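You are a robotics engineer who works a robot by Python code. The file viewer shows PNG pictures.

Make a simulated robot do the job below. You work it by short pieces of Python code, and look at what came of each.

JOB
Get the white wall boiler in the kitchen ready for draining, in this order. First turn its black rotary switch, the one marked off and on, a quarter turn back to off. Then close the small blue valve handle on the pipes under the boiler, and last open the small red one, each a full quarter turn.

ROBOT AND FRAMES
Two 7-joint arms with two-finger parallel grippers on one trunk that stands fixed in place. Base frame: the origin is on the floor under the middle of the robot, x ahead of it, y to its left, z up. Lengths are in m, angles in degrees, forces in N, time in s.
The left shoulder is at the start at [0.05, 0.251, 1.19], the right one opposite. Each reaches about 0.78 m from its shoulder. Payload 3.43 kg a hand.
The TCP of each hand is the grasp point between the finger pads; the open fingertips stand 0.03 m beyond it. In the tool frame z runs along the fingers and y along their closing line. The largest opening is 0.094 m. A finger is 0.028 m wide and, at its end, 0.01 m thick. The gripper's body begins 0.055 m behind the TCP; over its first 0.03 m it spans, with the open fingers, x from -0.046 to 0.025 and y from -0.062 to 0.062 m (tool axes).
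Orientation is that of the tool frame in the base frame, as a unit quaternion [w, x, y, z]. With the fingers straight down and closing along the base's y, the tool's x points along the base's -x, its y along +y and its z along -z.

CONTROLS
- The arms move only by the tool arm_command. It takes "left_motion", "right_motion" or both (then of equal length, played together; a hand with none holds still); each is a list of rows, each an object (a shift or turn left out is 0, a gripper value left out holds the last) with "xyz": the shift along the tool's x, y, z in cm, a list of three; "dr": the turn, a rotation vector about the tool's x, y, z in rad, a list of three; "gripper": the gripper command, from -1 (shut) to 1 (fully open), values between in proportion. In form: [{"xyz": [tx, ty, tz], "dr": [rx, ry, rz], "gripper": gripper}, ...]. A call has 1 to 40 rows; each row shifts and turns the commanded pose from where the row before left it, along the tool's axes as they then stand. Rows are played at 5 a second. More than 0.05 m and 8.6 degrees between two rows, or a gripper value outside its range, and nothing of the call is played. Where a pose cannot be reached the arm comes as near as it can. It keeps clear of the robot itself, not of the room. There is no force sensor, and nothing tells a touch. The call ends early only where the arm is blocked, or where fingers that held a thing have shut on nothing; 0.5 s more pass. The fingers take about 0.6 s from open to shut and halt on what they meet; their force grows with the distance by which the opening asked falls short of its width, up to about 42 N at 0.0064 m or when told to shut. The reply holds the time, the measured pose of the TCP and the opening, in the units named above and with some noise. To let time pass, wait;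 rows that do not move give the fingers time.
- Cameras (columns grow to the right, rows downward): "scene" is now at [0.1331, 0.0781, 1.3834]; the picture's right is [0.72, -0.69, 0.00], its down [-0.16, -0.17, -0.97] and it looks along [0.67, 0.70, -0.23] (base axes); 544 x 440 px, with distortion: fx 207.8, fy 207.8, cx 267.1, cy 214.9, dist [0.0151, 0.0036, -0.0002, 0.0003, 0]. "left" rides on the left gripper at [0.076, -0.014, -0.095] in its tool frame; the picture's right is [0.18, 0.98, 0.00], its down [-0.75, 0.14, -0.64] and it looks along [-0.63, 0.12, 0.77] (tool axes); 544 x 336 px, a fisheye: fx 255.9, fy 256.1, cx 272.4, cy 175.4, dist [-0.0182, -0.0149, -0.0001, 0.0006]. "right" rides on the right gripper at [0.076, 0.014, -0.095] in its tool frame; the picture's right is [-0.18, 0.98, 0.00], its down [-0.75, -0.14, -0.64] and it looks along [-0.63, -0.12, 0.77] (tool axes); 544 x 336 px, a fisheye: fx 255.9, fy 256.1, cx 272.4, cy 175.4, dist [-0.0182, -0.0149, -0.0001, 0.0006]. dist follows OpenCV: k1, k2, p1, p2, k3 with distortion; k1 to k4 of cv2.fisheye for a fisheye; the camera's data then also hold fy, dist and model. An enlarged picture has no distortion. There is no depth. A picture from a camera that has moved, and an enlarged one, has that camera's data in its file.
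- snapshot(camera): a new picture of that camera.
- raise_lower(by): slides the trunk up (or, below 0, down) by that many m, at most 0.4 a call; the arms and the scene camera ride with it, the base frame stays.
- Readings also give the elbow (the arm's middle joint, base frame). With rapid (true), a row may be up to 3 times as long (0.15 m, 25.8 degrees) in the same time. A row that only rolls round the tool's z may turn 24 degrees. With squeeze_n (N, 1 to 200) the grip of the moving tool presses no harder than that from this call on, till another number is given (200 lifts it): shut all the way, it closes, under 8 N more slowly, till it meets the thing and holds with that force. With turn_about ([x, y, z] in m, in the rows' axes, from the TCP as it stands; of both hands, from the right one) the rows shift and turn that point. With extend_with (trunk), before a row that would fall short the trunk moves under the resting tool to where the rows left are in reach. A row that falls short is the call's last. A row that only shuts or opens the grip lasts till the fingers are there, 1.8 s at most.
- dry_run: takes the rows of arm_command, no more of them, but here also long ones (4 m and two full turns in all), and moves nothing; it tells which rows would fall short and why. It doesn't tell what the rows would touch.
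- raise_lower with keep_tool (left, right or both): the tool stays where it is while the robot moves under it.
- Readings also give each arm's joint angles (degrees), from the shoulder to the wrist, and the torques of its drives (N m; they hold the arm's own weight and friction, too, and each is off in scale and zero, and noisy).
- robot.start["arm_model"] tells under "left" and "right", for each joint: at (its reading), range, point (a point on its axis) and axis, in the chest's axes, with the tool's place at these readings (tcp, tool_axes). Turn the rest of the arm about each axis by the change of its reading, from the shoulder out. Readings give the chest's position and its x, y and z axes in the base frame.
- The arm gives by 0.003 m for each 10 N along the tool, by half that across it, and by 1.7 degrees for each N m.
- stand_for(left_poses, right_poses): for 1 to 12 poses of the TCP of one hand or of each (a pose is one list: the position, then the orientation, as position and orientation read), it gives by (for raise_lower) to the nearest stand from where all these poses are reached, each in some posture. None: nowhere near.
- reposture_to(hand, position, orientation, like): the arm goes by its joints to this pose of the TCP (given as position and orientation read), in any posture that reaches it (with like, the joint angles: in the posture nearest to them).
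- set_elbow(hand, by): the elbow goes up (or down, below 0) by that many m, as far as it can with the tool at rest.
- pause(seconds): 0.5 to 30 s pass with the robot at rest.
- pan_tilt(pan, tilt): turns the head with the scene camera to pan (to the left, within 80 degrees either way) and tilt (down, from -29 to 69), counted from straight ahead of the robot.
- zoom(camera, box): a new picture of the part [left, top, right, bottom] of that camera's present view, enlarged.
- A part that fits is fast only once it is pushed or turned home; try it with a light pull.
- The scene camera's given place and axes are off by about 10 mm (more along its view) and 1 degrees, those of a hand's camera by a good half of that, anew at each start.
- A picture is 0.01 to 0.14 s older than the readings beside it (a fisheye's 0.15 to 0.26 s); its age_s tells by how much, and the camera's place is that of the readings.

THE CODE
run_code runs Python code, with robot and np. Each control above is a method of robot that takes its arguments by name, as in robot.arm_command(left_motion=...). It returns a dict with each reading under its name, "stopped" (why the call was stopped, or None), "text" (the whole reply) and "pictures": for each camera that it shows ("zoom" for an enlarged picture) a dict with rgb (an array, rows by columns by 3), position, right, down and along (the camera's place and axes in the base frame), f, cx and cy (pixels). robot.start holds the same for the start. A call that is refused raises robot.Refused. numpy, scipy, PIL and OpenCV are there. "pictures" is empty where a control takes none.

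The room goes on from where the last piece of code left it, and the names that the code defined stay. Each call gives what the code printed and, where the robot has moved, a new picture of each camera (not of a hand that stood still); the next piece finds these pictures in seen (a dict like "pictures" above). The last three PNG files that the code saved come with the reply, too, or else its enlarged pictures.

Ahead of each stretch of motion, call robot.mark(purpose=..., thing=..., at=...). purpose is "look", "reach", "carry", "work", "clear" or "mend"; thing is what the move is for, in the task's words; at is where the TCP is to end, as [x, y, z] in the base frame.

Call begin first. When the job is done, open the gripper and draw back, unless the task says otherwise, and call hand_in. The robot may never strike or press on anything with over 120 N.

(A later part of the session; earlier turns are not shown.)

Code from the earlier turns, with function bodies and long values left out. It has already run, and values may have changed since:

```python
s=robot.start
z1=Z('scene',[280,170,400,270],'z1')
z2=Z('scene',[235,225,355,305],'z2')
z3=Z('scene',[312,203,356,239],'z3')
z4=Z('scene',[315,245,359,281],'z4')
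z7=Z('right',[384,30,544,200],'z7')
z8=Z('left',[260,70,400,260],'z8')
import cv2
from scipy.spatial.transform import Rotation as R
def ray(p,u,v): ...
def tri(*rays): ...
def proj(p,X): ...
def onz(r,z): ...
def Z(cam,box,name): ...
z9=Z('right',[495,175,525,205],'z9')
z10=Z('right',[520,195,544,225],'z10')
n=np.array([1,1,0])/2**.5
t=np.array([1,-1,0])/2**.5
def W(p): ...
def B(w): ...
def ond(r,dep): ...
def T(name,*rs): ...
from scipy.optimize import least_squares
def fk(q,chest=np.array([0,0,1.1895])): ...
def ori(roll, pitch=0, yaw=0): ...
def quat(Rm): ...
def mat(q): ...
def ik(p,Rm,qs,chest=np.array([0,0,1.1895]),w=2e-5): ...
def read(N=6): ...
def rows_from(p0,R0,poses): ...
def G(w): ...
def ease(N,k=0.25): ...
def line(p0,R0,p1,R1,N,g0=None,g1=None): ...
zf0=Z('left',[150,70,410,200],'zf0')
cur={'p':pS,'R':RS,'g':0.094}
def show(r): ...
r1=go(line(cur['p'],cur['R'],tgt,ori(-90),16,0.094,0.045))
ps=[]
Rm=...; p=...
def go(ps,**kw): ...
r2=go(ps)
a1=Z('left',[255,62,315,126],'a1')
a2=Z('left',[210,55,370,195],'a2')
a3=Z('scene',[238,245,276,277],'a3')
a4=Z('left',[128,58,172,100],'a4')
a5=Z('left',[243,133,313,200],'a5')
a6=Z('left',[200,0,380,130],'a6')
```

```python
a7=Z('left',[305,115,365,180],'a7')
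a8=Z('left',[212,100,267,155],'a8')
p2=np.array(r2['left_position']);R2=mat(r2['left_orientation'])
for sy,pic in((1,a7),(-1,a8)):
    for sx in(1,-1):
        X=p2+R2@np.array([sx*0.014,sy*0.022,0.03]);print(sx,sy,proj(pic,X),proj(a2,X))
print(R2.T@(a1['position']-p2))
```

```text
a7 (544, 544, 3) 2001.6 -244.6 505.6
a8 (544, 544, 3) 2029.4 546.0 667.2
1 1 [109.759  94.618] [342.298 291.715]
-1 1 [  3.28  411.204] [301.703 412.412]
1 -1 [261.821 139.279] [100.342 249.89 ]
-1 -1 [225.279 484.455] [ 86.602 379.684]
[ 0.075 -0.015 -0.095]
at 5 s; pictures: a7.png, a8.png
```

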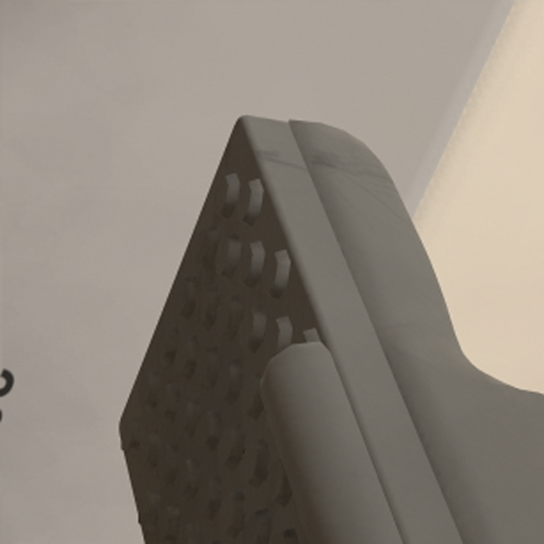

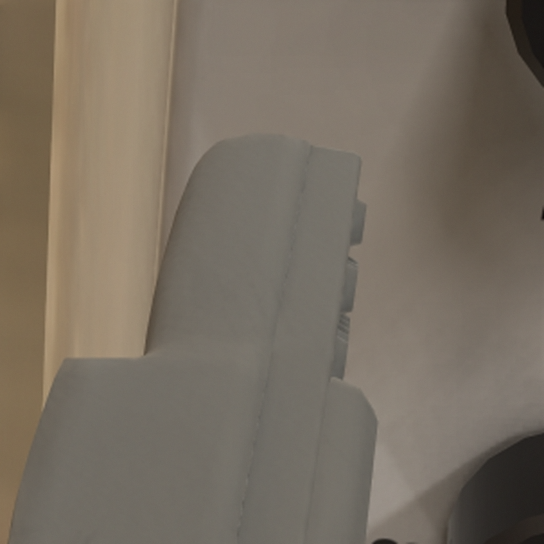

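```python
np.set_printoptions(precision=4,suppress=True,linewidth=160)
CAM={'scene':0,'right':1,'left':2}
def corr(p,c):
    A=np.column_stack([p['right'],p['down'],p['along']])
    A2=A@R.from_rotvec(c[3:]).as_matrix()
    d=dict(p);d.update(position=np.array(p['position'])+A@c[:3],right=A2[:,0],down=A2[:,1],along=A2[:,2]);return d
# hand camera in tool frame (nominal)
Al=lambda p:np.column_stack([p['right'],p['down'],p['along']])
RcT=R.from_matrix(np.array([mat(s['left_orientation']).T@Al(zf0),R2.T@Al(a1)])).mean().as_matrix();pcT=np.array([0.076,-0.0143,-0.095])
def intool(p):
    d=dict(p);d.update(position=pcT,right=RcT[:,0],down=RcT[:,1],along=RcT[:,2]);return d
obs={
 'sw_w_in':[('scene',z3,286,252.5),('left',a1,257.5,355.5)],
 'sw_w_out':[('scene',z3,334,253.5),('left',a1,238.5,437.5)],
 'off_o':[('scene',z3,219,121),('left',a1,437,220)],
 'on_n':[('scene',z3,387,219),('left',a1,198,481),('right',z10,517,15)],
 'lamp':[('scene',z2,262,36),('left',a6,277,10)],
 'disp_br':[('scene',z1,122.5,187),('left',a6,353,183)],
 'disp_tr':[('scene',z1,125,132.5),('left',a6,452,207)],
 '30':[('scene',z1,377,164),('left',a5,447,236),('right',z10,503,59)],
 't_w_top':[('scene',z1,397,188.5),('left',a5,404,358)],
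 't_w_bot':[('scene',z1,395,210),('left',a5,312,347)],
 'r_w_top':[('scene',z4,291.5,177.5),('left',a4,379.5,371.5),('right',z9,200,263)],
 'r_w_bot':[('scene',z4,287,227),('left',a4,295.5,358),('right',z9,163,239)],
 'r_bot':[('scene',z4,278,316),('left',a4,136,332),('right',z9,98,197)],
 'pBR':[('right',z9,312,447),('scene',z1,459,301)],
 'pTR':[('right',z10,487,115),('scene',z1,487,80)],
 'yel':[('right',z7,380,457),('scene',z2,266,340),('left',z8,274,398)],
 'p1':[('right',z7,178,396),('left',z8,144,137)],
 'p2':[('right',z7,189,385),('left',z8,168,122)],
 'p3':[('right',z7,212,363),('left',z8,221,90)],
 'p4':[('right',z7,224,350),('left',z8,246,73)],
}
fing=[(a7,1,1,0.044,241,114),(a7,-1,1,0.044,118,428),(a8,1,-1,0.044,362,154),(zf0,1,1,0.094,438,285),(zf0,-1,1,0.094,403,353),(zf0,1,-1,0.094,124,231)]
def BA(verbose=True):
    names=list(obs)
    X0=[tri(*[ray(p,u,v) for c,p,u,v in obs[k]])[0] for k in names]
    def f(x):
        C=x[:18].reshape(3,6);fx=x[18:21];X=x[21:].reshape(-1,3);res=[]
        for k,Xk in zip(names,X):
            for c,p,u,v in obs[k]:
                sg=np.hypot(1.0,p['f']*(0.002 if c=='left' else 0.001))
                res+=list((proj(corr(p,C[CAM[c]]),Xk)-[u,v])/sg)
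        for p,sx,sy,w,u,v in fing:
            res+=list((proj(corr(intool(p),C[2]),np.array([sx*(0.014+fx[0]),sy*(w/2+fx[1]),0.03+fx[2]]))-[u,v])/np.hypot(1,p['f']*0.002))
        res+=list(C[0]/np.array([.008,.008,.014,.014,.014,.014]))+list((C[1:]/np.array([.005,.005,.007,.009,.009,.009])).ravel())+list(fx/[.001,.001,.0007])
        return np.array(res)
    r=least_squares(f,np.r_[np.zeros(21),np.ravel(X0)],x_scale=0.01)
    cov=np.linalg.inv(r.jac.T@r.jac);sd=np.sqrt(np.diag(cov))
    C=r.x[:18].reshape(3,6)
    print('cost',2*r.cost,len(r.fun)-len(r.x),'max',np.abs(r.fun).max());print(C,r.x[18:21],'sd left',sd[12:18])
    P={k:X for k,X in zip(names,r.x[21:].reshape(-1,3))}
    if verbose:
        for i,k in enumerate(names): print(k,W(P[k]),sd[21+3*i:24+3*i])
    return C,P
C,P=BA()
```

```text
cost 13.302864879225634 44 max 1.5706266096657122
[[-0.0028 -0.0036 -0.0145 -0.0092  0.0008 -0.0003]
 [ 0.0005 -0.0001  0.003   0.004   0.0027 -0.0015]
 [-0.0079 -0.0023  0.0036 -0.0065 -0.0019 -0.0008]] [-0.0002  0.0007 -0.0001] sd left [0.0006 0.0008 0.0014 0.0037 0.0038 0.0037]
sw_w_in [0.1797 0.5891 1.2601] [0.0033 0.0014 0.0007]
sw_w_out [0.1884 0.5889 1.2601] [0.0034 0.0013 0.0007]
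off_o [0.1727 0.6145 1.279 ] [0.0034 0.0016 0.001 ]
on_n [0.2065 0.6137 1.2598] [0.0036 0.0013 0.0008]
lamp [0.0875 0.6158 1.2504] [0.003  0.003  0.0007]
disp_br [0.1171 0.6146 1.2799] [0.0031 0.0024 0.001 ]
disp_tr [0.1172 0.6142 1.3094] [0.0029 0.0022 0.0014]
30 [0.2494 0.6138 1.2936] [0.0036 0.0009 0.0012]
t_w_top [0.2499 0.5888 1.2858] [0.0038 0.0008 0.001 ]
t_w_bot [0.2501 0.5888 1.2747] [0.0039 0.0008 0.0009]
r_w_top [0.2591 0.7757 1.0832] [0.0062 0.0026 0.0023]
r_w_bot [0.2592 0.7756 1.0688] [0.0063 0.0027 0.0025]
r_bot [0.2594 0.7761 1.0419] [0.0064 0.0027 0.0029]
pBR [0.3034 0.6161 1.2167] [0.0038 0.0013 0.0011]
pTR [0.3019 0.6158 1.3374] [0.0041 0.0016 0.0018]
yel [0.1213 0.8277 0.9282] [0.008  0.0061 0.0061]
p1 [0.2558 0.8042 0.0593] [0.0181 0.0114 0.0355]
p2 [0.1875 0.7994 0.0691] [0.0167 0.0122 0.0348]
p3 [0.0521 0.8094 0.0537] [0.0147 0.0147 0.0356]
p4 [-0.0125  0.8022  0.0617] [0.0135 0.0156 0.0354]
at 5 s; pictures: none, as the robot has not moved
```

```python
A1=corr(a1,C[2]);Z3=corr(z3,C[0])
for nm,uv in [('bar left end front',(294,182)),('bar right',(238.5,437.5)),('edge up',(297,310)),('edge low',(243,300))]:
    print(nm,W(ond(ray(A1,*uv),0.5895)))
print('bar in scene',W(ond(ray(Z3,196,250),0.5895)),W(ond(ray(Z3,334,253),0.5895)))
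for dep in (0.598,0.602,0.604,0.606):
    print(dep,[W(ond(ray(A1,*uv),dep))[[0,2]] for uv in [(132,275),(392,290),(275,154),(250,411)]])
print('base',W(ond(ray(A1,270,99),0.614)),[W(ond(ray(Z3,*uv),0.614))[[0,2]] for uv in [(165,228),(238,154)]])
print('off',W(ond(ray(Z3,237,118),0.614)))
A4=corr(a4,C[2]);A3=corr(a3,C[0])
print('blue',[W(ond(ray(A3,*uv),0.7757)) for uv in [(166,259),(341,262)]])
def ont(r,tt): o,d=r; return o+d*(tt-o@t)/(d@t)
print('red side',[W(ont(ray(A4,*uv),0.2565)) for uv in [(134,312),(180,282),(419,323),(381,357)]])
```

```text
bar left end front [0.1631 0.5895 1.2599]
bar right [0.1887 0.5895 1.2602]
edge up [0.1748 0.5895 1.2629]
edge low [0.1748 0.5895 1.2576]
bar in scene [0.1633 0.5895 1.2605] [0.1885 0.5895 1.2601]
0.598 [array([0.1777, 1.2474]), array([0.1745, 1.273 ]), array([0.1637, 1.2587]), array([0.1897, 1.2619])]
0.602 [array([0.1793, 1.2477]), array([0.1761, 1.2738]), array([0.165 , 1.2592]), array([0.1915, 1.2624])]
0.604 [array([0.1801, 1.2478]), array([0.1768, 1.2742]), array([0.1657, 1.2594]), array([0.1924, 1.2627])]
0.606 [array([0.1809, 1.2479]), array([0.1776, 1.2746]), array([0.1663, 1.2597]), array([0.1934, 1.263 ])]
base [0.1637 0.614  1.259 ] [array([0.1639, 1.2578]), array([0.1769, 1.2727])]
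off [0.1762 0.614  1.2797]
blue [array([-0.0369,  0.7757,  1.0648]), array([0.0057, 0.7757, 1.0645])]
red side [array([0.2565, 0.777 , 1.0417]), array([0.2565, 0.794 , 1.042 ]), array([0.2565, 0.7949, 1.0835]), array([0.2565, 0.7765, 1.0834])]
at 5 s; pictures: none, as the robot has not moved
```

```python
def fkr(r):
    p,Rm,_=fk(np.array(r['left_joint angles']),np.zeros(3));A=np.array(r['chest axes']).T
    return A@p+np.array(r['chest position']),A@Rm
for rr in (s,r1,r2):
    p,Rm=fkr(rr);pic=rr['pictures']['left']
    print(W(p),W(np.array(rr['left_position'])),Rm.T@(pic['position']-p),np.degrees(R.from_matrix(RcT.T@Rm.T@Al(pic)).as_rotvec()))
p,Rm=fkr(r2);cur.update(p=p,R=Rm)
print(np.degrees(R.from_matrix(ori(-90).T@Rm).as_rotvec()))
SW=B([0.1762,0.579,1.260])
robot.mark(purpose='reach',thing='black rotary switch',at=SW.tolist())
r3=go(line(cur['p'],cur['R'],SW,ori(-90),6,0.045,0.04))
b1=Z('left',[215,90,355,220],'b1')
```

```text
[-0.0069  0.279   1.3687] [-0.0065  0.2782  1.3689] [ 0.0777 -0.016  -0.0955] [-0.0723 -0.0668  0.0107]
Traceback (most recent call last):
  File "code17", line 6, in <module>
    p,Rm=fkr(rr);pic=rr['pictures']['left']
                     ~~~~~~~~~~~~~~^^^^^^^^
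KeyError: 'left'
at 5 s; pictures: none, as the robot has not moved
```

```python
for rr,pic in ((s,zf0),(r2,a1),(r2,a7)):
    p,Rm=fkr(rr)
    print(W(p),W(np.array(rr['left_position'])),Rm.T@(pic['position']-p),mat(rr['left_orientation']).T@(pic['position']-rr['left_position']),np.degrees(R.from_matrix(RcT.T@Rm.T@Al(pic)).as_rotvec()))
def campose(pic):
    Rm=R.from_matrix(Al(pic)@RcT.T).as_matrix();return pic['position']-Rm@pcT,Rm
p,Rm=campose(a1);cur.update(p=p,R=Rm)
print(W(p),np.degrees(R.from_matrix(ori(-90).T@Rm).as_rotvec()))
SW=B([0.1762,0.5785,1.260])
robot.mark(purpose='reach',thing='black rotary switch',at=SW.tolist())
r3=go(line(cur['p'],cur['R'],SW,ori(-90),6,0.045,0.04))
b1=Z('left',[215,90,355,220],'b1')
```

```text
[-0.0069  0.279   1.3687] [-0.0065  0.2782  1.3689] [ 0.0777 -0.016  -0.0955] [ 0.0772 -0.0152 -0.0955] [-0.0723 -0.0668  0.0107]
[0.178  0.5048 1.2582] [0.1784 0.5047 1.2592] [ 0.0749 -0.0136 -0.0949] [ 0.0754 -0.0147 -0.0946] [ 0.0501 -0.032  -0.0533]
[0.178  0.5048 1.2582] [0.1784 0.5047 1.2592] [ 0.0749 -0.0136 -0.0949] [ 0.0754 -0.0147 -0.0946] [ 0.0501 -0.032  -0.0533]
[0.179  0.505  1.2588] [-0.5335 -0.2664  0.0259]
stop None W [0.1743 0.5805 1.2596] err mm [-1.9  2.  -0.4] rot err [0.11 0.03 0.04] w 0.0408
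 q [143.4, 18.5, -143.4, 109.8, -129.4, 94.7, -145.5] tau [11.74, -0.39, 3.04, -3.5, -0.99, 0.45, -0.01] elb [-0.0738  0.4031  1.4099] chest [0.0001, -0.0002, 1.1895] t 6.5
  ! left joints allow a turn about the tool's z of: [20.0, -350.0]
b1 (544, 544, 3) 924.9 220.3 354.3
at 7 s; pictures: scene, left, b1.png
```

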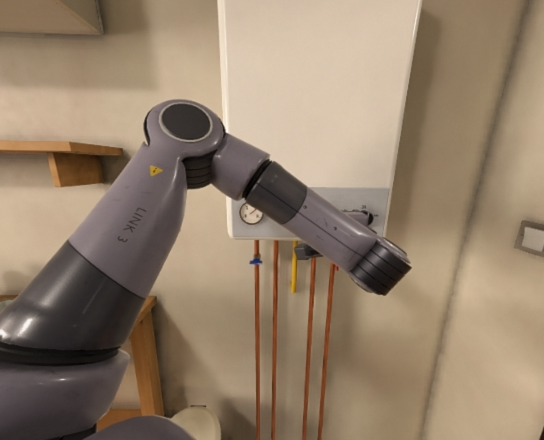

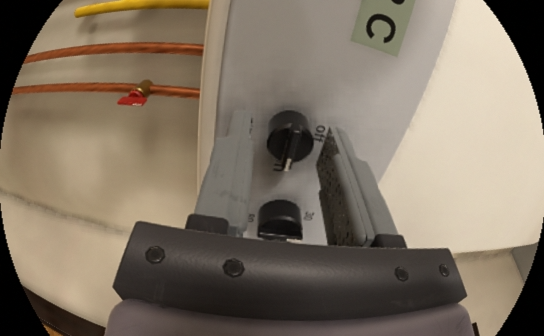

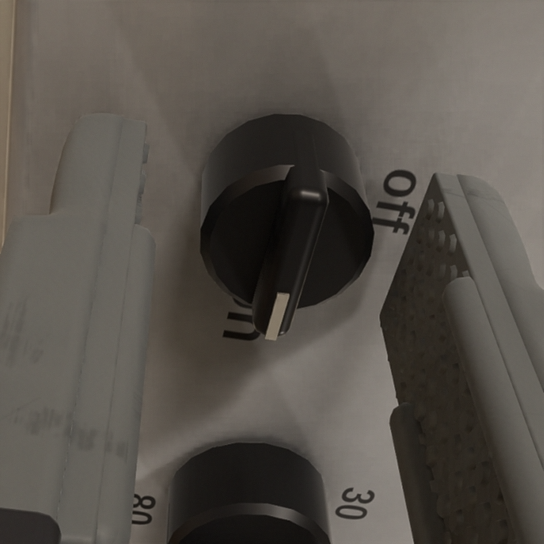

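```python
b2=Z('left',[110,72,162,118],'b2')
b3=Z('left',[240,0,430,240],'b3')
B1=corr(intool(b1),C[2])
def tz(r,z): return onz(r,z)
for z in (0.006,0.009,0.012,0.015):
    print(z,[tz(ray(B1,*uv),z) for uv in [(309,194),(283,293),(271,339)]],[tz(ray(B1,*uv),z+0.009) for uv in [(199,240),(374,238)]])
print(W(fkr(r3)[0]),W(campose(b1)[0]))
```

```text
b2 (544, 544, 3) 1616.4 1306.6 885.8
b3 (544, 544, 3) 407.0 114.0 420.9
0.006 [array([ 0.0201, -0.0011,  0.006 ]), array([ 0.0052, -0.0008,  0.006 ]), array([-0.0026, -0.0007,  0.006 ])] [array([ 0.0054, -0.0121,  0.015 ]), array([0.0101, 0.0111, 0.015 ])]
0.009 [array([ 0.0184, -0.0005,  0.009 ]), array([ 0.0031, -0.0002,  0.009 ]), array([-0.005,  0.   ,  0.009])] [array([ 0.0035, -0.0118,  0.018 ]), array([0.0083, 0.0121, 0.018 ])]
0.012 [array([0.0168, 0.0002, 0.012 ]), array([0.0009, 0.0005, 0.012 ]), array([-0.0074,  0.0007,  0.012 ])] [array([ 0.0015, -0.0115,  0.021 ]), array([0.0065, 0.013 , 0.021 ])]
0.015 [array([0.0151, 0.0008, 0.015 ]), array([-0.0012,  0.0011,  0.015 ]), array([-0.0097,  0.0013,  0.015 ])] [array([-0.0004, -0.0113,  0.024 ]), array([0.0047, 0.014 , 0.024 ])]
[0.1749 0.5799 1.2584] [0.1736 0.5793 1.2599]
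at 7 s; pictures: b2.png, b3.png
```

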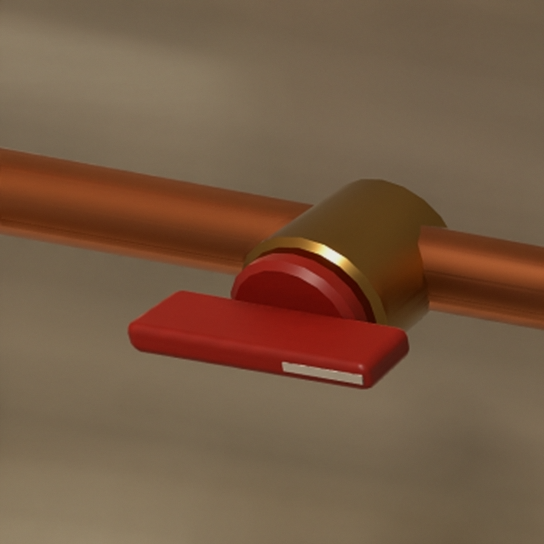

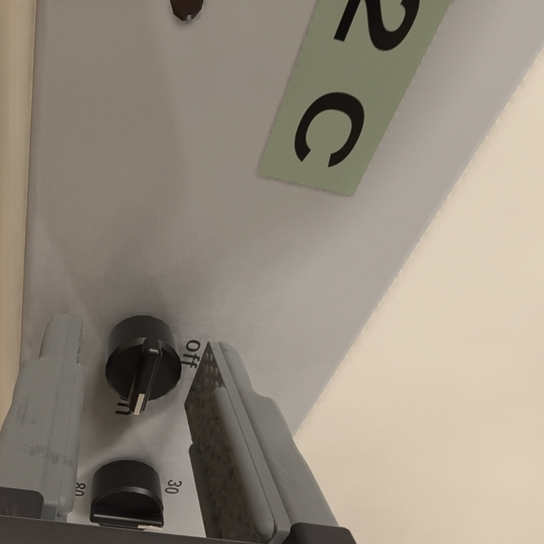

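```python
for k,o in {'sw_w_in':(b1,283,293.5),'sw_w_out':(b1,271,339),'off_o':(b1,400,183),'lamp':(b3,186,4),'disp_br':(b3,257,176),'disp_tr':(b3,354,194),'r_w_top':(b2,362.5,379),'r_w_bot':(b2,282.5,366.5),'r_bot':(b2,130,341)}.items():
    if k!='lamp': obs[k].append(('left',)+o)
def vkey(c,p): return (c,)+tuple(np.round(p['position'],4))
def BA(verbose=True):
    names=list(obs)
    views=sorted({vkey(c,p) for k in names for c,p,u,v in obs[k]})
    X0=[tri(*[ray(p,u,v) for c,p,u,v in obs[k]])[0] for k in names]
    nv=len(views);o=21+6*nv
    def f(x):
        C=x[:18].reshape(3,6);fx=x[18:21];V=x[21:o].reshape(-1,6);X=x[o:].reshape(-1,3);res=[];cache={}
        for k,Xk in zip(names,X):
            for c,p,u,v in obs[k]:
                sg=np.hypot(1.0,p['f']*(0.001 if c=='left' else 0.0005))
                if id(p) not in cache: cache[id(p)]=corr(p,C[CAM[c]]+V[views.index(vkey(c,p))])
                res+=list((proj(cache[id(p)],Xk)-[u,v])/sg)
        for p,sx,sy,w,u,v in fing:
            res+=list((proj(corr(intool(p),C[2]),np.array([sx*(0.014+fx[0]),sy*(w/2+fx[1]),0.03+fx[2]]))-[u,v])/np.hypot(1,p['f']*0.002))
        res+=list(C[0]/np.array([.008,.008,.014,.014,.014,.014]))+list((C[1:]/np.array([.005,.005,.007,.009,.009,.009])).ravel())+list(fx/[.001,.001,.0007])
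        res+=list((V/np.array([.001]*3+[.0015]*3)).ravel())
        return np.array(res)
    r=least_squares(f,np.r_[np.zeros(o),np.ravel(X0)],x_scale=0.01,loss='soft_l1',f_scale=2)
    cov=np.linalg.inv(r.jac.T@r.jac);sd=np.sqrt(np.diag(cov))
    C=r.x[:18].reshape(3,6)
    print('cost',2*r.cost,len(r.fun)-len(r.x),'max',np.abs(r.fun).max());print(C,r.x[18:21],'sd left',sd[12:18])
    P={k:X for k,X in zip(names,r.x[o:].reshape(-1,3))}
    V=dict(zip(views,r.x[21:o].reshape(-1,6)))
    for k in V: print(k[0],np.array(k[1:]),V[k])
    if verbose:
        for i,k in enumerate(names): print(k,W(P[k]),sd[o+3*i:o+3+3*i])
    return C,P,V
C,P,V=BA()
def CP(c,p): return corr(p,C[CAM[c]]+V.get(vkey(c,p),np.zeros(6)))
def totool(p,X):
    a=CP('left',p);b=corr(intool(p),C[2]);return b['position']+Al(b)@np.linalg.solve(Al(a),X-a['position'])
for k in ('sw_w_in','sw_w_out','off_o','on_n','disp_br'): print(k,totool(b1,P[k]))
```

```text
cost 39.083400975666464 60 max 3.1183185456098204
[[-0.0052 -0.0041 -0.0197 -0.0054 -0.0011 -0.0052]
 [-0.0025  0.0012 -0.0017  0.002  -0.0002  0.0013]
 [-0.0086 -0.0025  0.0036 -0.0082  0.0028  0.    ]] [-0.0002  0.0007 -0.0001] sd left [0.0006 0.0009 0.0014 0.0039 0.0037 0.0036]
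left [0.1147 0.1866 1.4643] [ 0.0002  0.0001 -0.     -0.0004  0.0004  0.    ]
left [0.3628 0.2177 1.2437] [ 0.0005 -0.0026  0.0005  0.0012  0.0009  0.0007]
left [0.4114 0.2735 1.2459] [-0.0008  0.0031 -0.0005 -0.0011 -0.0011 -0.0007]
right [ 0.2211 -0.2992  1.466 ] [-0.0001  0.     -0.      0.0001 -0.      0.    ]
scene [0.1331 0.0781 1.3834] [-0.0001 -0.0001 -0.0001 -0.0001 -0.     -0.0001]
sw_w_in [0.1798 0.5954 1.2613] [0.0026 0.0018 0.0009]
sw_w_out [0.1886 0.5954 1.2613] [0.0027 0.0018 0.0009]
off_o [0.1724 0.621  1.2807] [0.0027 0.0019 0.001 ]
on_n [0.207  0.6205 1.2613] [0.003  0.0018 0.0009]
lamp [0.0854 0.6218 1.2512] [0.0025 0.0028 0.001 ]
disp_br [0.1156 0.6204 1.2814] [0.0025 0.0024 0.0011]
disp_tr [0.1153 0.6206 1.3116] [0.0024 0.0023 0.0013]
30 [0.2509 0.6205 1.2958] [0.0032 0.0017 0.0012]
t_w_top [0.2514 0.595  1.2879] [0.0033 0.0016 0.0011]
t_w_bot [0.2517 0.5951 1.2765] [0.0033 0.0016 0.001 ]
r_w_top [0.2614 0.7879 1.0812] [0.0054 0.0027 0.0024]
r_w_bot [0.2615 0.7878 1.0665] [0.0054 0.0027 0.0025]
r_bot [0.2617 0.7881 1.0391] [0.0055 0.0027 0.0028]
pBR [0.3058 0.6225 1.218 ] [0.0034 0.0019 0.0012]
pTR [0.3042 0.6226 1.3407] [0.0038 0.0022 0.0017]
yel [0.1207 0.8392 0.9229] [0.0074 0.0058 0.0059]
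p1 [0.2589 0.8265 0.0242] [0.017  0.0107 0.034 ]
p2 [0.1887 0.8211 0.0354] [0.0156 0.0116 0.0333]
p3 [0.0496 0.8306 0.0199] [0.0138 0.0139 0.0341]
p4 [-0.0165  0.8231  0.0289] [0.0126 0.0148 0.0338]
sw_w_in [-0.0038  0.002   0.0186]
sw_w_out [-0.0127  0.002   0.0186]
off_o [0.0037 0.0214 0.0441]
on_n [-0.031   0.0022  0.0438]
disp_br [0.0604 0.022  0.0434]
at 7 s; pictures: none, as the robot has not moved
```

```python
def setfk(pics,r):
    p,Rm=fkr(r);p=0.75*p+0.25*np.array(r['left_position'])
    for pic in pics:
        pic['position']=p+Rm@pcT
setfk([z8,zf0],s);setfk([a1,a2,a4,a5,a6,a7,a8],r2);setfk([b1,b2,b3],r3)
b4=Z('left',[260,105,330,178],'b4');print(b4['position'],b3['position'],Al(b4),Al(b1))
b5=Z('left',[345,0,420,65],'b5')
b6=Z('left',[240,185,325,250],'b6')
setfk([b4,b5,b6],r3)
C,P,V=BA()
for k in obs:
    print(k,[(c,((proj(CP(c,p),P[k])-[u,v])/p['f']*1000).round(1)) for c,p,u,v in obs[k]])
for k in ('sw_w_in','sw_w_out','off_o','on_n','disp_br'): print(k,totool(b1,P[k]))
```

```text
b4 (544, 544, 3) 1826.8 102.2 525.4
[0.4114 0.2735 1.2459] [0.4128 0.2732 1.2446] [[-0.1287  0.0798  0.9884]
 [ 0.1301 -0.9868  0.0966]
 [ 0.9831  0.1409  0.1166]] [[-0.1287  0.0798  0.9884]
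 [ 0.1301 -0.9868  0.0966]
 [ 0.9831  0.1409  0.1166]]
b5 (544, 544, 3) 1025.9 -322.5 1030.9
b6 (544, 544, 3) 1569.5 205.6 2.7
cost 37.613418858313736 60 max 2.3754889074011576
[[-0.0054 -0.0039 -0.0207 -0.0054 -0.0013 -0.0053]
 [-0.0033  0.0014 -0.0024  0.0017 -0.0019  0.0016]
 [-0.0086 -0.0024  0.0038 -0.0073  0.003  -0.0001]] [-0.0003  0.0007 -0.0001] sd left [0.0006 0.0008 0.0014 0.0039 0.0037 0.0035]
left [0.1163 0.1881 1.4638] [ 0.0002  0.     -0.     -0.0003  0.0004 -0.    ]
left [0.362  0.2183 1.2432] [-0.0001 -0.0021  0.0014  0.0009  0.0009  0.0007]
left [0.4128 0.2732 1.2446] [-0.0002  0.0024 -0.0012 -0.0009 -0.001  -0.0008]
right [ 0.2211 -0.2992  1.466 ] [-0.0001  0.0001 -0.      0.     -0.0001  0.    ]
scene [0.1331 0.0781 1.3834] [-0.0001 -0.0001 -0.0001 -0.0001 -0.     -0.0001]
sw_w_in [0.1803 0.5969 1.2606] [0.0027 0.0016 0.0008]
sw_w_out [0.1892 0.5969 1.2607] [0.0028 0.0015 0.0008]
off_o [0.1728 0.6227 1.2801] [0.0028 0.0017 0.001 ]
on_n [0.2076 0.6222 1.2607] [0.0031 0.0016 0.0009]
lamp [0.0853 0.6234 1.2505] [0.0026 0.0027 0.0009]
disp_br [0.1158 0.6221 1.2809] [0.0026 0.0023 0.0011]
disp_tr [0.1154 0.6222 1.3112] [0.0025 0.0022 0.0013]
30 [0.2518 0.622  1.2953] [0.0033 0.0015 0.0012]
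t_w_top [0.2523 0.5965 1.2873] [0.0033 0.0014 0.0011]
t_w_bot [0.2526 0.5965 1.2759] [0.0034 0.0014 0.001 ]
r_w_top [0.2625 0.791  1.0793] [0.0056 0.0026 0.0024]
r_w_bot [0.2626 0.7909 1.0645] [0.0056 0.0026 0.0025]
r_bot [0.2629 0.7912 1.0368] [0.0057 0.0026 0.0029]
pBR [0.3069 0.6239 1.2172] [0.0035 0.0017 0.0012]
pTR [0.3052 0.6239 1.3405] [0.0039 0.002  0.0017]
yel [0.121  0.8437 0.9193] [0.0076 0.0059 0.0061]
p1 [0.2606 0.8328 0.0109] [0.0174 0.0109 0.0349]
p2 [0.1898 0.8273 0.0225] [0.016  0.0117 0.0342]
p3 [0.0496 0.8368 0.0072] [0.0141 0.0142 0.035 ]
p4 [-0.0171  0.8291  0.0165] [0.0129 0.0151 0.0347]
sw_w_in [('scene', array([0.1, 0.1])), ('left', array([-0.3,  0. ])), ('left', array([ 0.5, -0.2]))]
sw_w_out [('scene', array([-0.1, -0.2])), ('left', array([ 0.1, -0.2])), ('left', array([-0.4,  0.4]))]
off_o [('scene', array([-0.4, -0.1])), ('left', array([-0.4,  0.6])), ('left', array([ 0.3, -0.1]))]
on_n [('scene', array([0.4, 0. ])), ('left', array([-0.3, -0.3])), ('right', array([3.3, 0.4]))]
lamp [('scene', array([-0.,  0.])), ('left', array([0., 0.]))]
disp_br [('scene', array([0.2, 0.2])), ('left', array([-0.1,  2. ])), ('left', array([ 0.4, -2.8]))]
disp_tr [('scene', array([-0.4, -0.2])), ('left', array([-0. , -1.8])), ('left', array([-0.3,  2.8]))]
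30 [('scene', array([-0.2, -0.3])), ('left', array([ 0.4, -0.1])), ('right', array([-3.2, -2.6]))]
t_w_top [('scene', array([0.2, 0.2])), ('left', array([ 0.1, -0.1]))]
t_w_bot [('scene', array([0.2, 0.2])), ('left', array([ 0.1, -0.1]))]
r_w_top [('scene', array([-0.4,  0.2])), ('left', array([0.3, 0.2])), ('right', array([0. , 0.4])), ('left', array([-0.3,  0.2]))]
r_w_bot [('scene', array([-0.1, -0.1])), ('left', array([0.2, 0. ])), ('right', array([0. , 0.3])), ('left', array([-0.5,  0.1]))]
r_bot [('scene', array([0.3, 0.1])), ('left', array([ 0.2, -0.8])), ('right', array([ 0. , -0.1])), ('left', array([0.1, 0.3]))]
pBR [('right', array([-0.1, -0.1])), ('scene', array([-0. , -0.4]))]
pTR [('right', array([0.3, 0.8])), ('scene', array([0. , 0.2]))]
yel [('right', array([-2.3, -8.8])), ('scene', array([ 0.4, -0.6])), ('left', array([ 0.6, -0.2]))]
p1 [('right', array([-0.1, -0.1])), ('left', array([0., 0.]))]
p2 [('right', array([0.3, 0.8])), ('left', array([-0. , -0.2]))]
p3 [('right', array([-0.9, -2.4])), ('left', array([0. , 0.5]))]
p4 [('right', array([-0.3, -0.8])), ('left', array([0. , 0.2]))]
sw_w_in [-0.0043  0.0021  0.0194]
sw_w_out [-0.0132  0.0022  0.0193]
off_o [0.0032 0.0217 0.045 ]
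on_n [-0.0316  0.0023  0.0447]
disp_br [0.0603 0.0223 0.0444]
at 7 s; pictures: b4.png, b5.png, b6.png
```

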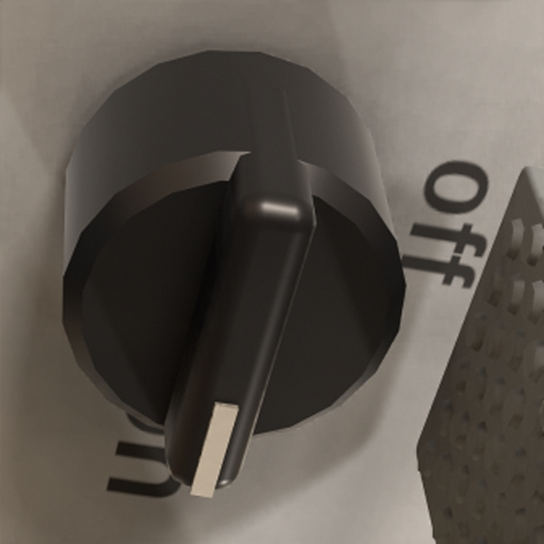

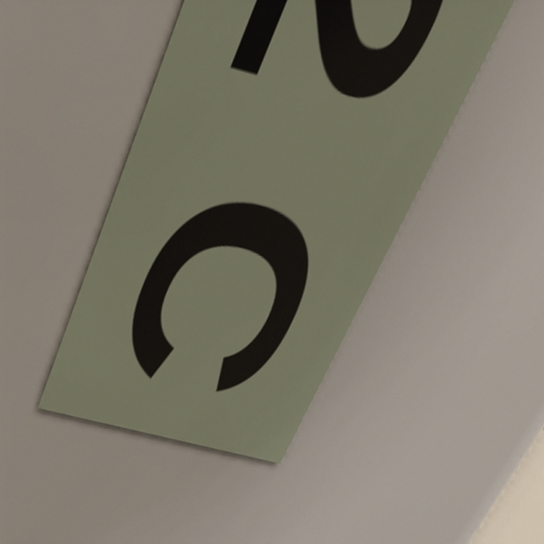

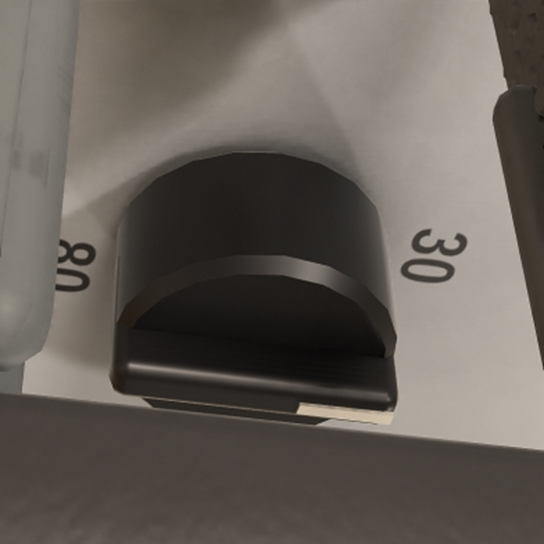

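```python
obs['30'].append(('left',b6,434,256));obs['t_w_top'].append(('left',b6,393,418));obs['t_w_bot'].append(('left',b6,299,408.5))
obs['disp_br'][-1]=('left',b5,37,408.5);obs['disp_tr'][-1]=('left',b5,279,464)
obs['sw_w_in'][-1]=('left',b4,226.5,404);obs['sw_w_out'][-1]=('left',b4,201,496);obs['off_o'][-1]=('left',b4,456.5,186.5)
obs['n_leg']=[('left',a1,165,497.5),('left',b4,106,490.5),('scene',z3,402.5,235.5)]
obs['two']=[('left',a6,418.5,45.5),('left',b5,231,67.5)]
def twoview(c):
    for k in obs:
        L=[ray(corr(p,c),u,v) for cc,p,u,v in obs[k] if cc=='left']
        if len(L)==2: x,e=tri(*L);print(k,W(x),np.round(e,4))
twoview(C[2])
C,P,V=BA()
for k in ('sw_w_in','sw_w_out','off_o','on_n','disp_br'): print(k,totool(b1,P[k]))
```

```text
sw_w_in [0.1897 0.6144 1.2637] [0.0002 0.0002]
sw_w_out [0.1993 0.6135 1.2636] [0.0002 0.0002]
off_o [0.1812 0.6432 1.2856] [0.0004 0.0004]
disp_br [0.1169 0.641  1.2859] [0.0009 0.0009]
disp_tr [0.1167 0.638  1.3183] [0.001 0.001]
30 [0.2672 0.6395 1.3013] [0.0003 0.0003]
t_w_top [0.267  0.6105 1.2924] [0.0002 0.0002]
t_w_bot [0.2674 0.6107 1.2799] [0.0002 0.0002]
r_w_top [0.2826 0.8341 1.0594] [0.0006 0.0006]
r_w_bot [0.2825 0.8332 1.0432] [0.0007 0.0007]
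r_bot [0.2826 0.8329 1.0123] [0.0009 0.0009]
n_leg [0.2236 0.6427 1.2599] [0.0001 0.0001]
two [0.0842 0.6303 1.2899] [0.0007 0.0007]
cost 36.16528262581547 70 max 2.4061137966161934
[[-0.006  -0.004  -0.0209 -0.0049 -0.0003 -0.0039]
 [-0.0035  0.0014 -0.0021  0.0021 -0.0014  0.002 ]
 [-0.0086 -0.0024  0.0038 -0.0074  0.0034 -0.0002]] [-0.0003  0.0007 -0.0001] sd left [0.0006 0.0008 0.0014 0.0039 0.0037 0.0035]
left [0.1163 0.1881 1.4638] [ 0.0002  0.0001 -0.     -0.0003  0.0004  0.    ]
left [0.362  0.2183 1.2432] [-0.     -0.0022  0.0016  0.0007  0.0005  0.001 ]
left [0.4128 0.2732 1.2446] [-0.0002  0.0024 -0.0014 -0.0007 -0.0006 -0.0011]
right [ 0.2211 -0.2992  1.466 ] [-0.0001  0.0001 -0.      0.0001 -0.      0.0001]
scene [0.1331 0.0781 1.3834] [-0.0001 -0.0001 -0.0001 -0.0001 -0.     -0.    ]
sw_w_in [0.1804 0.5972 1.2606] [0.0027 0.0016 0.0008]
sw_w_out [0.1892 0.5969 1.2606] [0.0028 0.0015 0.0008]
off_o [0.173  0.623  1.2802] [0.0028 0.0017 0.001 ]
on_n [0.2078 0.6224 1.2607] [0.0031 0.0016 0.0009]
lamp [0.0853 0.6242 1.2505] [0.0026 0.0027 0.0009]
disp_br [0.1156 0.6231 1.281 ] [0.0026 0.0022 0.0011]
disp_tr [0.1156 0.6228 1.3113] [0.0024 0.0022 0.0013]
30 [0.252  0.6222 1.2952] [0.0033 0.0014 0.0012]
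t_w_top [0.2523 0.5964 1.2873] [0.0032 0.0014 0.0011]
t_w_bot [0.2526 0.5964 1.2759] [0.0032 0.0014 0.001 ]
r_w_top [0.2625 0.791  1.0793] [0.0056 0.0026 0.0024]
r_w_bot [0.2626 0.7909 1.0646] [0.0056 0.0026 0.0025]
r_bot [0.2629 0.7911 1.0369] [0.0057 0.0026 0.0029]
pBR [0.307  0.6239 1.2172] [0.0035 0.0017 0.0012]
pTR [0.3055 0.6238 1.3405] [0.0039 0.002  0.0017]
yel [0.1209 0.844  0.9194] [0.0076 0.0059 0.0061]
p1 [0.26   0.8326 0.0122] [0.0174 0.0109 0.0348]
p2 [0.1893 0.8271 0.0238] [0.016  0.0117 0.034 ]
p3 [0.0491 0.8364 0.0087] [0.0141 0.0141 0.0348]
p4 [-0.0174  0.8287  0.0181] [0.0129 0.015  0.0345]
n_leg [0.211  0.6229 1.2573] [0.0031 0.0016 0.0009]
two [0.0851 0.6234 1.2878] [0.0029 0.0033 0.0015]
sw_w_in [-0.0046  0.0022  0.0198]
sw_w_out [-0.0134  0.0022  0.0195]
off_o [0.0029 0.0218 0.0456]
on_n [-0.0319  0.0023  0.045 ]
disp_br [0.0603 0.0225 0.0456]
at 7 s; pictures: none, as the robot has not moved
```

```python
r4=robot.pause(seconds=0.5);show(r4)
c4=Z('left',[260,105,330,178],'c4');print(c4['position'],c4['age_s'],Al(c4))
g=lambda p:cv2.cvtColor(p['rgb'],cv2.COLOR_RGB2GRAY).astype(np.float32)
print(cv2.phaseCorrelate(g(b4),g(c4)))
print(W(fkr(r4)[0]),W(campose(c4)[0]))
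```

```text
stop None W [0.1742 0.5801 1.2595] err mm [-2.   1.6 -0.5] rot err [0.11 0.03 0.04] w 0.0408
 q [143.5, 18.5, -143.4, 109.8, -129.4, 94.7, -145.5] tau [11.91, -1.03, 3.36, -3.53, -0.88, 0.56, -0.03] elb [-0.0738  0.4031  1.4099] chest [0.0001, -0.0003, 1.1895] t 7.0
c4 (544, 544, 3) 1826.8 102.2 525.4
[0.4111 0.2733 1.2458] 0.236 [[-0.1289  0.0793  0.9884]
 [ 0.1304 -0.9868  0.0961]
 [ 0.9831  0.1412  0.1169]]
((-0.1304374746821395, 0.03380642324123073), 0.13694565527049113)
[0.1749 0.5797 1.2593] [0.1736 0.5789 1.2598]
at 7 s; pictures: scene, c4.png
```

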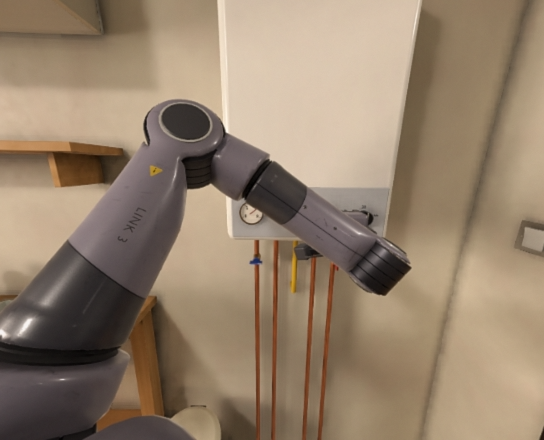

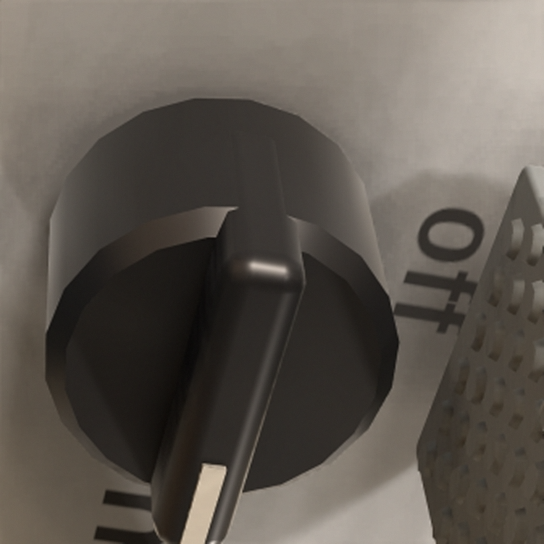

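```python
c1=Z('left',[255,105,335,190],'c1')
c2=Z('left',[105,72,157,118],'c2')
c5=Z('left',[345,0,420,65],'c5')
```

```text
c1 (544, 544, 3) 1567.0 125.5 452.3
c2 (544, 544, 3) 1564.6 1321.2 872.7
c5 (544, 544, 3) 1025.9 -322.5 1030.9
at 7 s; pictures: c1.png, c2.png, c5.png
```

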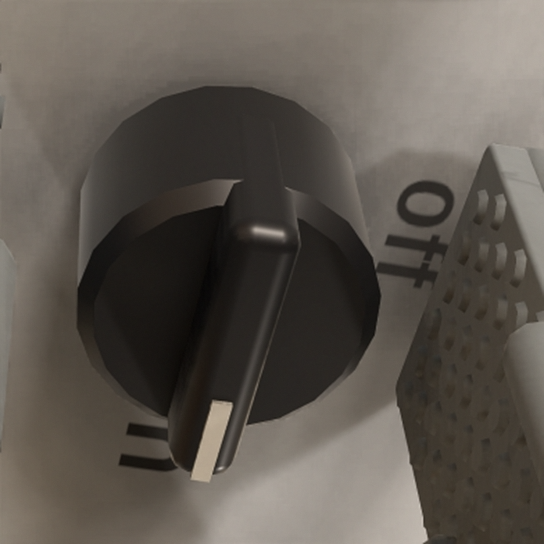

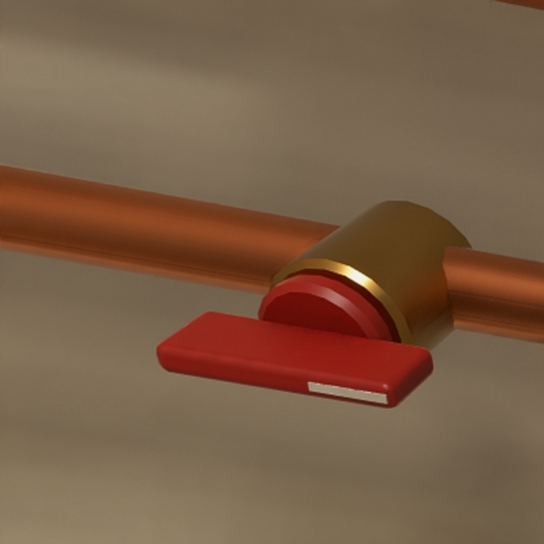

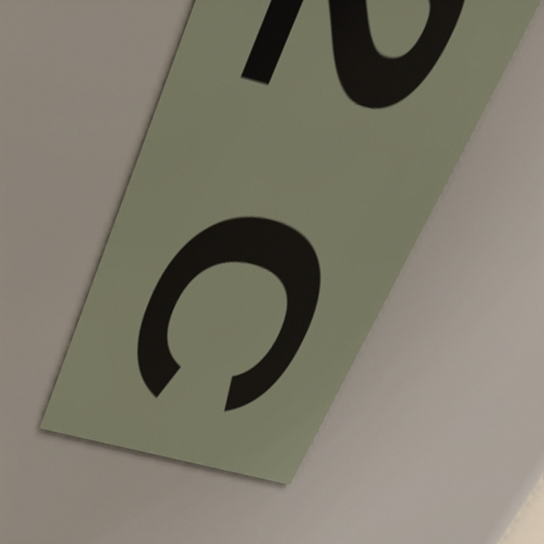

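```python
setfk([c1,c2,c4,c5],r4)
for k,o in {'sw_w_in':(c1,222,401),'sw_w_out':(c1,200.5,480),'off_o':(c1,426,202.5),'n_leg':(c1,118.5,465),'disp_br':(c5,40,427.5),'disp_tr':(c5,288,485),'two':(c5,240.5,76.5),'r_w_top':(c2,387,399),'r_w_bot':(c2,308,386.5),'r_bot':(c2,158.5,361)}.items(): obs[k].append(('left',)+o)
loose={vkey('left',a1):np.array([.004]*3+[.02]*3),vkey('left',b1):np.array([.004]*3+[.004]*3)}
def BA(verbose=True):
    names=list(obs)
    views=sorted({vkey(c,p) for k in names for c,p,u,v in obs[k]})
    SV=np.array([loose.get(k,np.array([.0008]*3+[.001]*3)) for k in views])
    X0=[tri(*[ray(p,u,v) for c,p,u,v in obs[k]])[0] for k in names]
    nv=len(views);o=21+6*nv
    def f(x):
        C=x[:18].reshape(3,6);fx=x[18:21];V=x[21:o].reshape(-1,6);X=x[o:].reshape(-1,3);res=[];cache={}
        for k,Xk in zip(names,X):
            for c,p,u,v in obs[k]:
                sg=np.hypot(1.0,p['f']*(0.001 if c=='left' else 0.0005))
                if id(p) not in cache: cache[id(p)]=corr(p,C[CAM[c]]+V[views.index(vkey(c,p))])
                res+=list((proj(cache[id(p)],Xk)-[u,v])/sg)
        for p,sx,sy,w,u,v in fing:
            res+=list((proj(corr(intool(p),C[2]),np.array([sx*(0.014+fx[0]),sy*(w/2+fx[1]),0.03+fx[2]]))-[u,v])/np.hypot(1,p['f']*0.002))
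        res+=list(C[0]/np.array([.008,.008,.014,.014,.014,.014]))+list((C[1:]/np.array([.005,.005,.007,.009,.009,.009])).ravel())+list(fx/[.001,.001,.0007])
        res+=list((V/SV).ravel())
        return np.array(res)
    r=least_squares(f,np.r_[np.zeros(o),np.ravel(X0)],x_scale=0.01,loss='soft_l1',f_scale=2)
    cov=np.linalg.inv(r.jac.T@r.jac);sd=np.sqrt(np.diag(cov))
    C=r.x[:18].reshape(3,6)
    print('cost',2*r.cost,len(r.fun)-len(r.x),'max',np.abs(r.fun).max());print(C,r.x[18:21],'sd left',sd[12:18])
    P={k:X for k,X in zip(names,r.x[o:].reshape(-1,3))}
    V=dict(zip(views,r.x[21:o].reshape(-1,6)))
    for k in V: print(k[0],np.array(k[1:]),V[k])
    if verbose:
        for i,k in enumerate(names): print(k,W(P[k]),sd[o+3*i:o+3+3*i])
    return C,P,V
C,P,V=BA()
for k in ('sw_w_in','sw_w_out','off_o','on_n','disp_br'): print(k,totool(c1,P[k]))
C1=CP('left',c1);dep=P['sw_w_in']@n
for X in [ond(ray(C1,268,228),dep+0.0005),ond(ray(C1,77,305),dep+0.009),ond(ray(C1,381,297),dep+0.009)]: print(W(X),totool(c1,X))
```

```text
cost 23.08388677306395 90 max 1.6797731743619866
[[-0.0036 -0.0031 -0.0152 -0.0078 -0.0016 -0.0018]
 [ 0.0003 -0.0004  0.0028  0.0042  0.0038 -0.0005]
 [-0.0081 -0.0022  0.004  -0.0056  0.0001 -0.0017]] [-0.0003  0.0007 -0.    ] sd left [0.0006 0.0008 0.0014 0.0037 0.0036 0.0036]
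left [0.1163 0.1881 1.4638] [ 0.0001 -0.0001  0.     -0.      0.0001 -0.    ]
left [0.362  0.2183 1.2432] [ 0.     -0.0009  0.0006  0.0011 -0.0001  0.0018]
left [0.4126 0.2731 1.2451] [ 0.     -0.      0.0002 -0.0001  0.0001  0.    ]
left [0.4128 0.2732 1.2446] [-0.0004  0.0049 -0.0038  0.0006 -0.001  -0.0015]
right [ 0.2211 -0.2992  1.466 ] [ 0.     -0.      0.      0.0001  0.     -0.    ]
scene [0.1331 0.0781 1.3834] [-0. -0. -0. -0. -0. -0.]
sw_w_in [0.1786 0.5911 1.2598] [0.0025 0.001  0.0008]
sw_w_out [0.1872 0.5908 1.2598] [0.0025 0.001  0.0008]
off_o [0.1715 0.6166 1.2789] [0.0025 0.0012 0.001 ]
on_n [0.2053 0.6158 1.2597] [0.0029 0.0011 0.0009]
lamp [0.086  0.6178 1.2501] [0.0024 0.0023 0.0009]
disp_br [0.1155 0.6169 1.2798] [0.0023 0.0017 0.001 ]
disp_tr [0.1156 0.6168 1.3094] [0.0022 0.0016 0.0013]
30 [0.2487 0.6161 1.2934] [0.003  0.001  0.0011]
t_w_top [0.2489 0.5908 1.2857] [0.0029 0.001  0.001 ]
t_w_bot [0.2491 0.5908 1.2747] [0.0029 0.001  0.001 ]
r_w_top [0.2581 0.7795 1.0823] [0.0053 0.0021 0.0024]
r_w_bot [0.2582 0.7793 1.0679] [0.0053 0.0021 0.0026]
r_bot [0.2584 0.7796 1.0409] [0.0054 0.0022 0.0029]
pBR [0.3028 0.6185 1.2164] [0.0032 0.0015 0.0012]
pTR [0.3014 0.6185 1.3375] [0.0036 0.0018 0.0016]
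yel [0.1194 0.8298 0.9272] [0.0073 0.0056 0.0062]
p1 [0.2538 0.808  0.0555] [0.0166 0.0103 0.034 ]
p2 [0.1853 0.8031 0.0659] [0.0152 0.0111 0.0334]
p3 [0.0495 0.8121 0.0511] [0.0134 0.0135 0.0341]
p4 [-0.015   0.8049  0.0597] [0.0122 0.0144 0.0338]
n_leg [0.2084 0.6163 1.2565] [0.0028 0.001  0.0008]
two [0.0857 0.6179 1.2867] [0.0026 0.0028 0.0014]
sw_w_in [-0.0037  0.0007  0.0111]
sw_w_out [-0.0123  0.0007  0.0109]
off_o [0.0035 0.0198 0.0365]
on_n [-0.0304  0.0007  0.0359]
disp_br [0.0594 0.0205 0.0368]
[0.162  0.5916 1.2596] [0.0129 0.0005 0.0116]
[0.1777 0.6001 1.2473] [-0.0028 -0.0118  0.0201]
[0.172  0.6001 1.2726] [0.0029 0.0135 0.0201]
at 7 s; pictures: none, as the robot has not moved
```

```python
def rel(xyz=(0,0,0),roll=0):
    return cur['p']+cur['R']@np.array(xyz),cur['R']@R.from_rotvec([0,0,np.radians(roll)]).as_matrix()
robot.mark(purpose='reach',thing='black rotary switch',at=SW.tolist())
r5=go([(cur['p'],cur['R'],-1)],squeeze_n=25)
```

```text
stop None W [0.1754 0.5795 1.2602] err mm [-0.8  1.   0.2] rot err [ 0.04  0.03 -0.11] w 0.0258
 q [143.5, 18.5, -143.4, 109.8, -129.4, 94.7, -145.5] tau [10.1, -0.65, 3.07, -3.0, -0.49, 0.26, -0.04] elb [-0.0738  0.4031  1.4099] chest [-0.0, -0.0004, 1.1896] t 8.2
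  ! left joints allow a turn about the tool's z of: [20.0, -350.0]
at 8 s; pictures: scene, left
```

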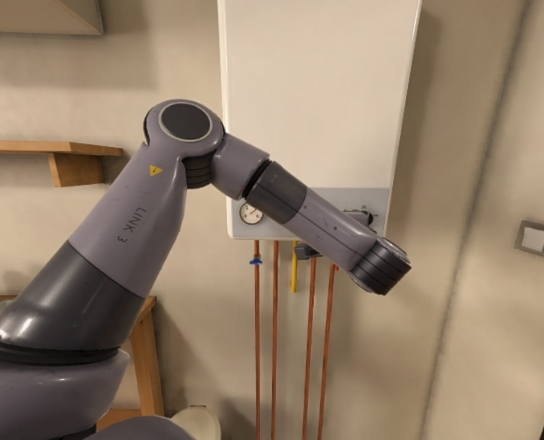

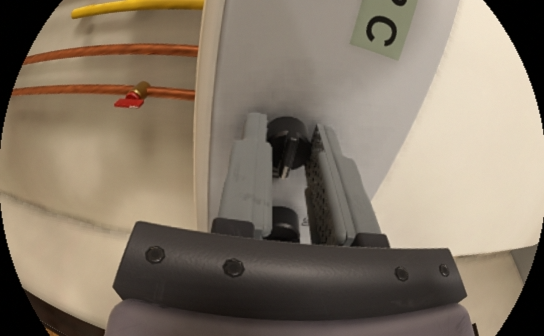

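```python
def turn(deg,N):
    rows=[{'dr':[0,0,float(np.radians(deg)*d)]} for d in np.diff(np.r_[0,ease(N)])]+[{'dr':[0,0,0]}]*2
    r=robot.arm_command(left_motion=rows)
    cur['R']=rel(roll=deg)[1];show(r)
    for l in r['text'].split('\n'):
        if not l.startswith(('clock','left_','right_','trunk','chest','head')): print('  !',l)
    return r
robot.mark(purpose='work',thing='black rotary switch',at=SW.tolist())
r6=turn(-91,9)
d1=Z('left',[235,95,345,200],'d1')
```

```text
stop None W [0.1759 0.5795 1.2597] err mm [-0.3  1.  -0.3] rot err [-0.05 -0.1   0.61] w 0.0258
 q [130.6, 30.0, -125.9, 109.8, -143.3, 106.6, -67.4] tau [10.86, -1.6, 4.9, -1.32, -0.46, 0.04, 0.34] elb [-0.0913  0.4547  1.3523] chest [0.0002, -0.0002, 1.1895] t 10.5
  ! left joints allow a turn about the tool's z of: [120.0, -250.0]
d1 (544, 544, 3) 1193.0 182.2 412.8
at 11 s; pictures: scene, left, d1.png
```

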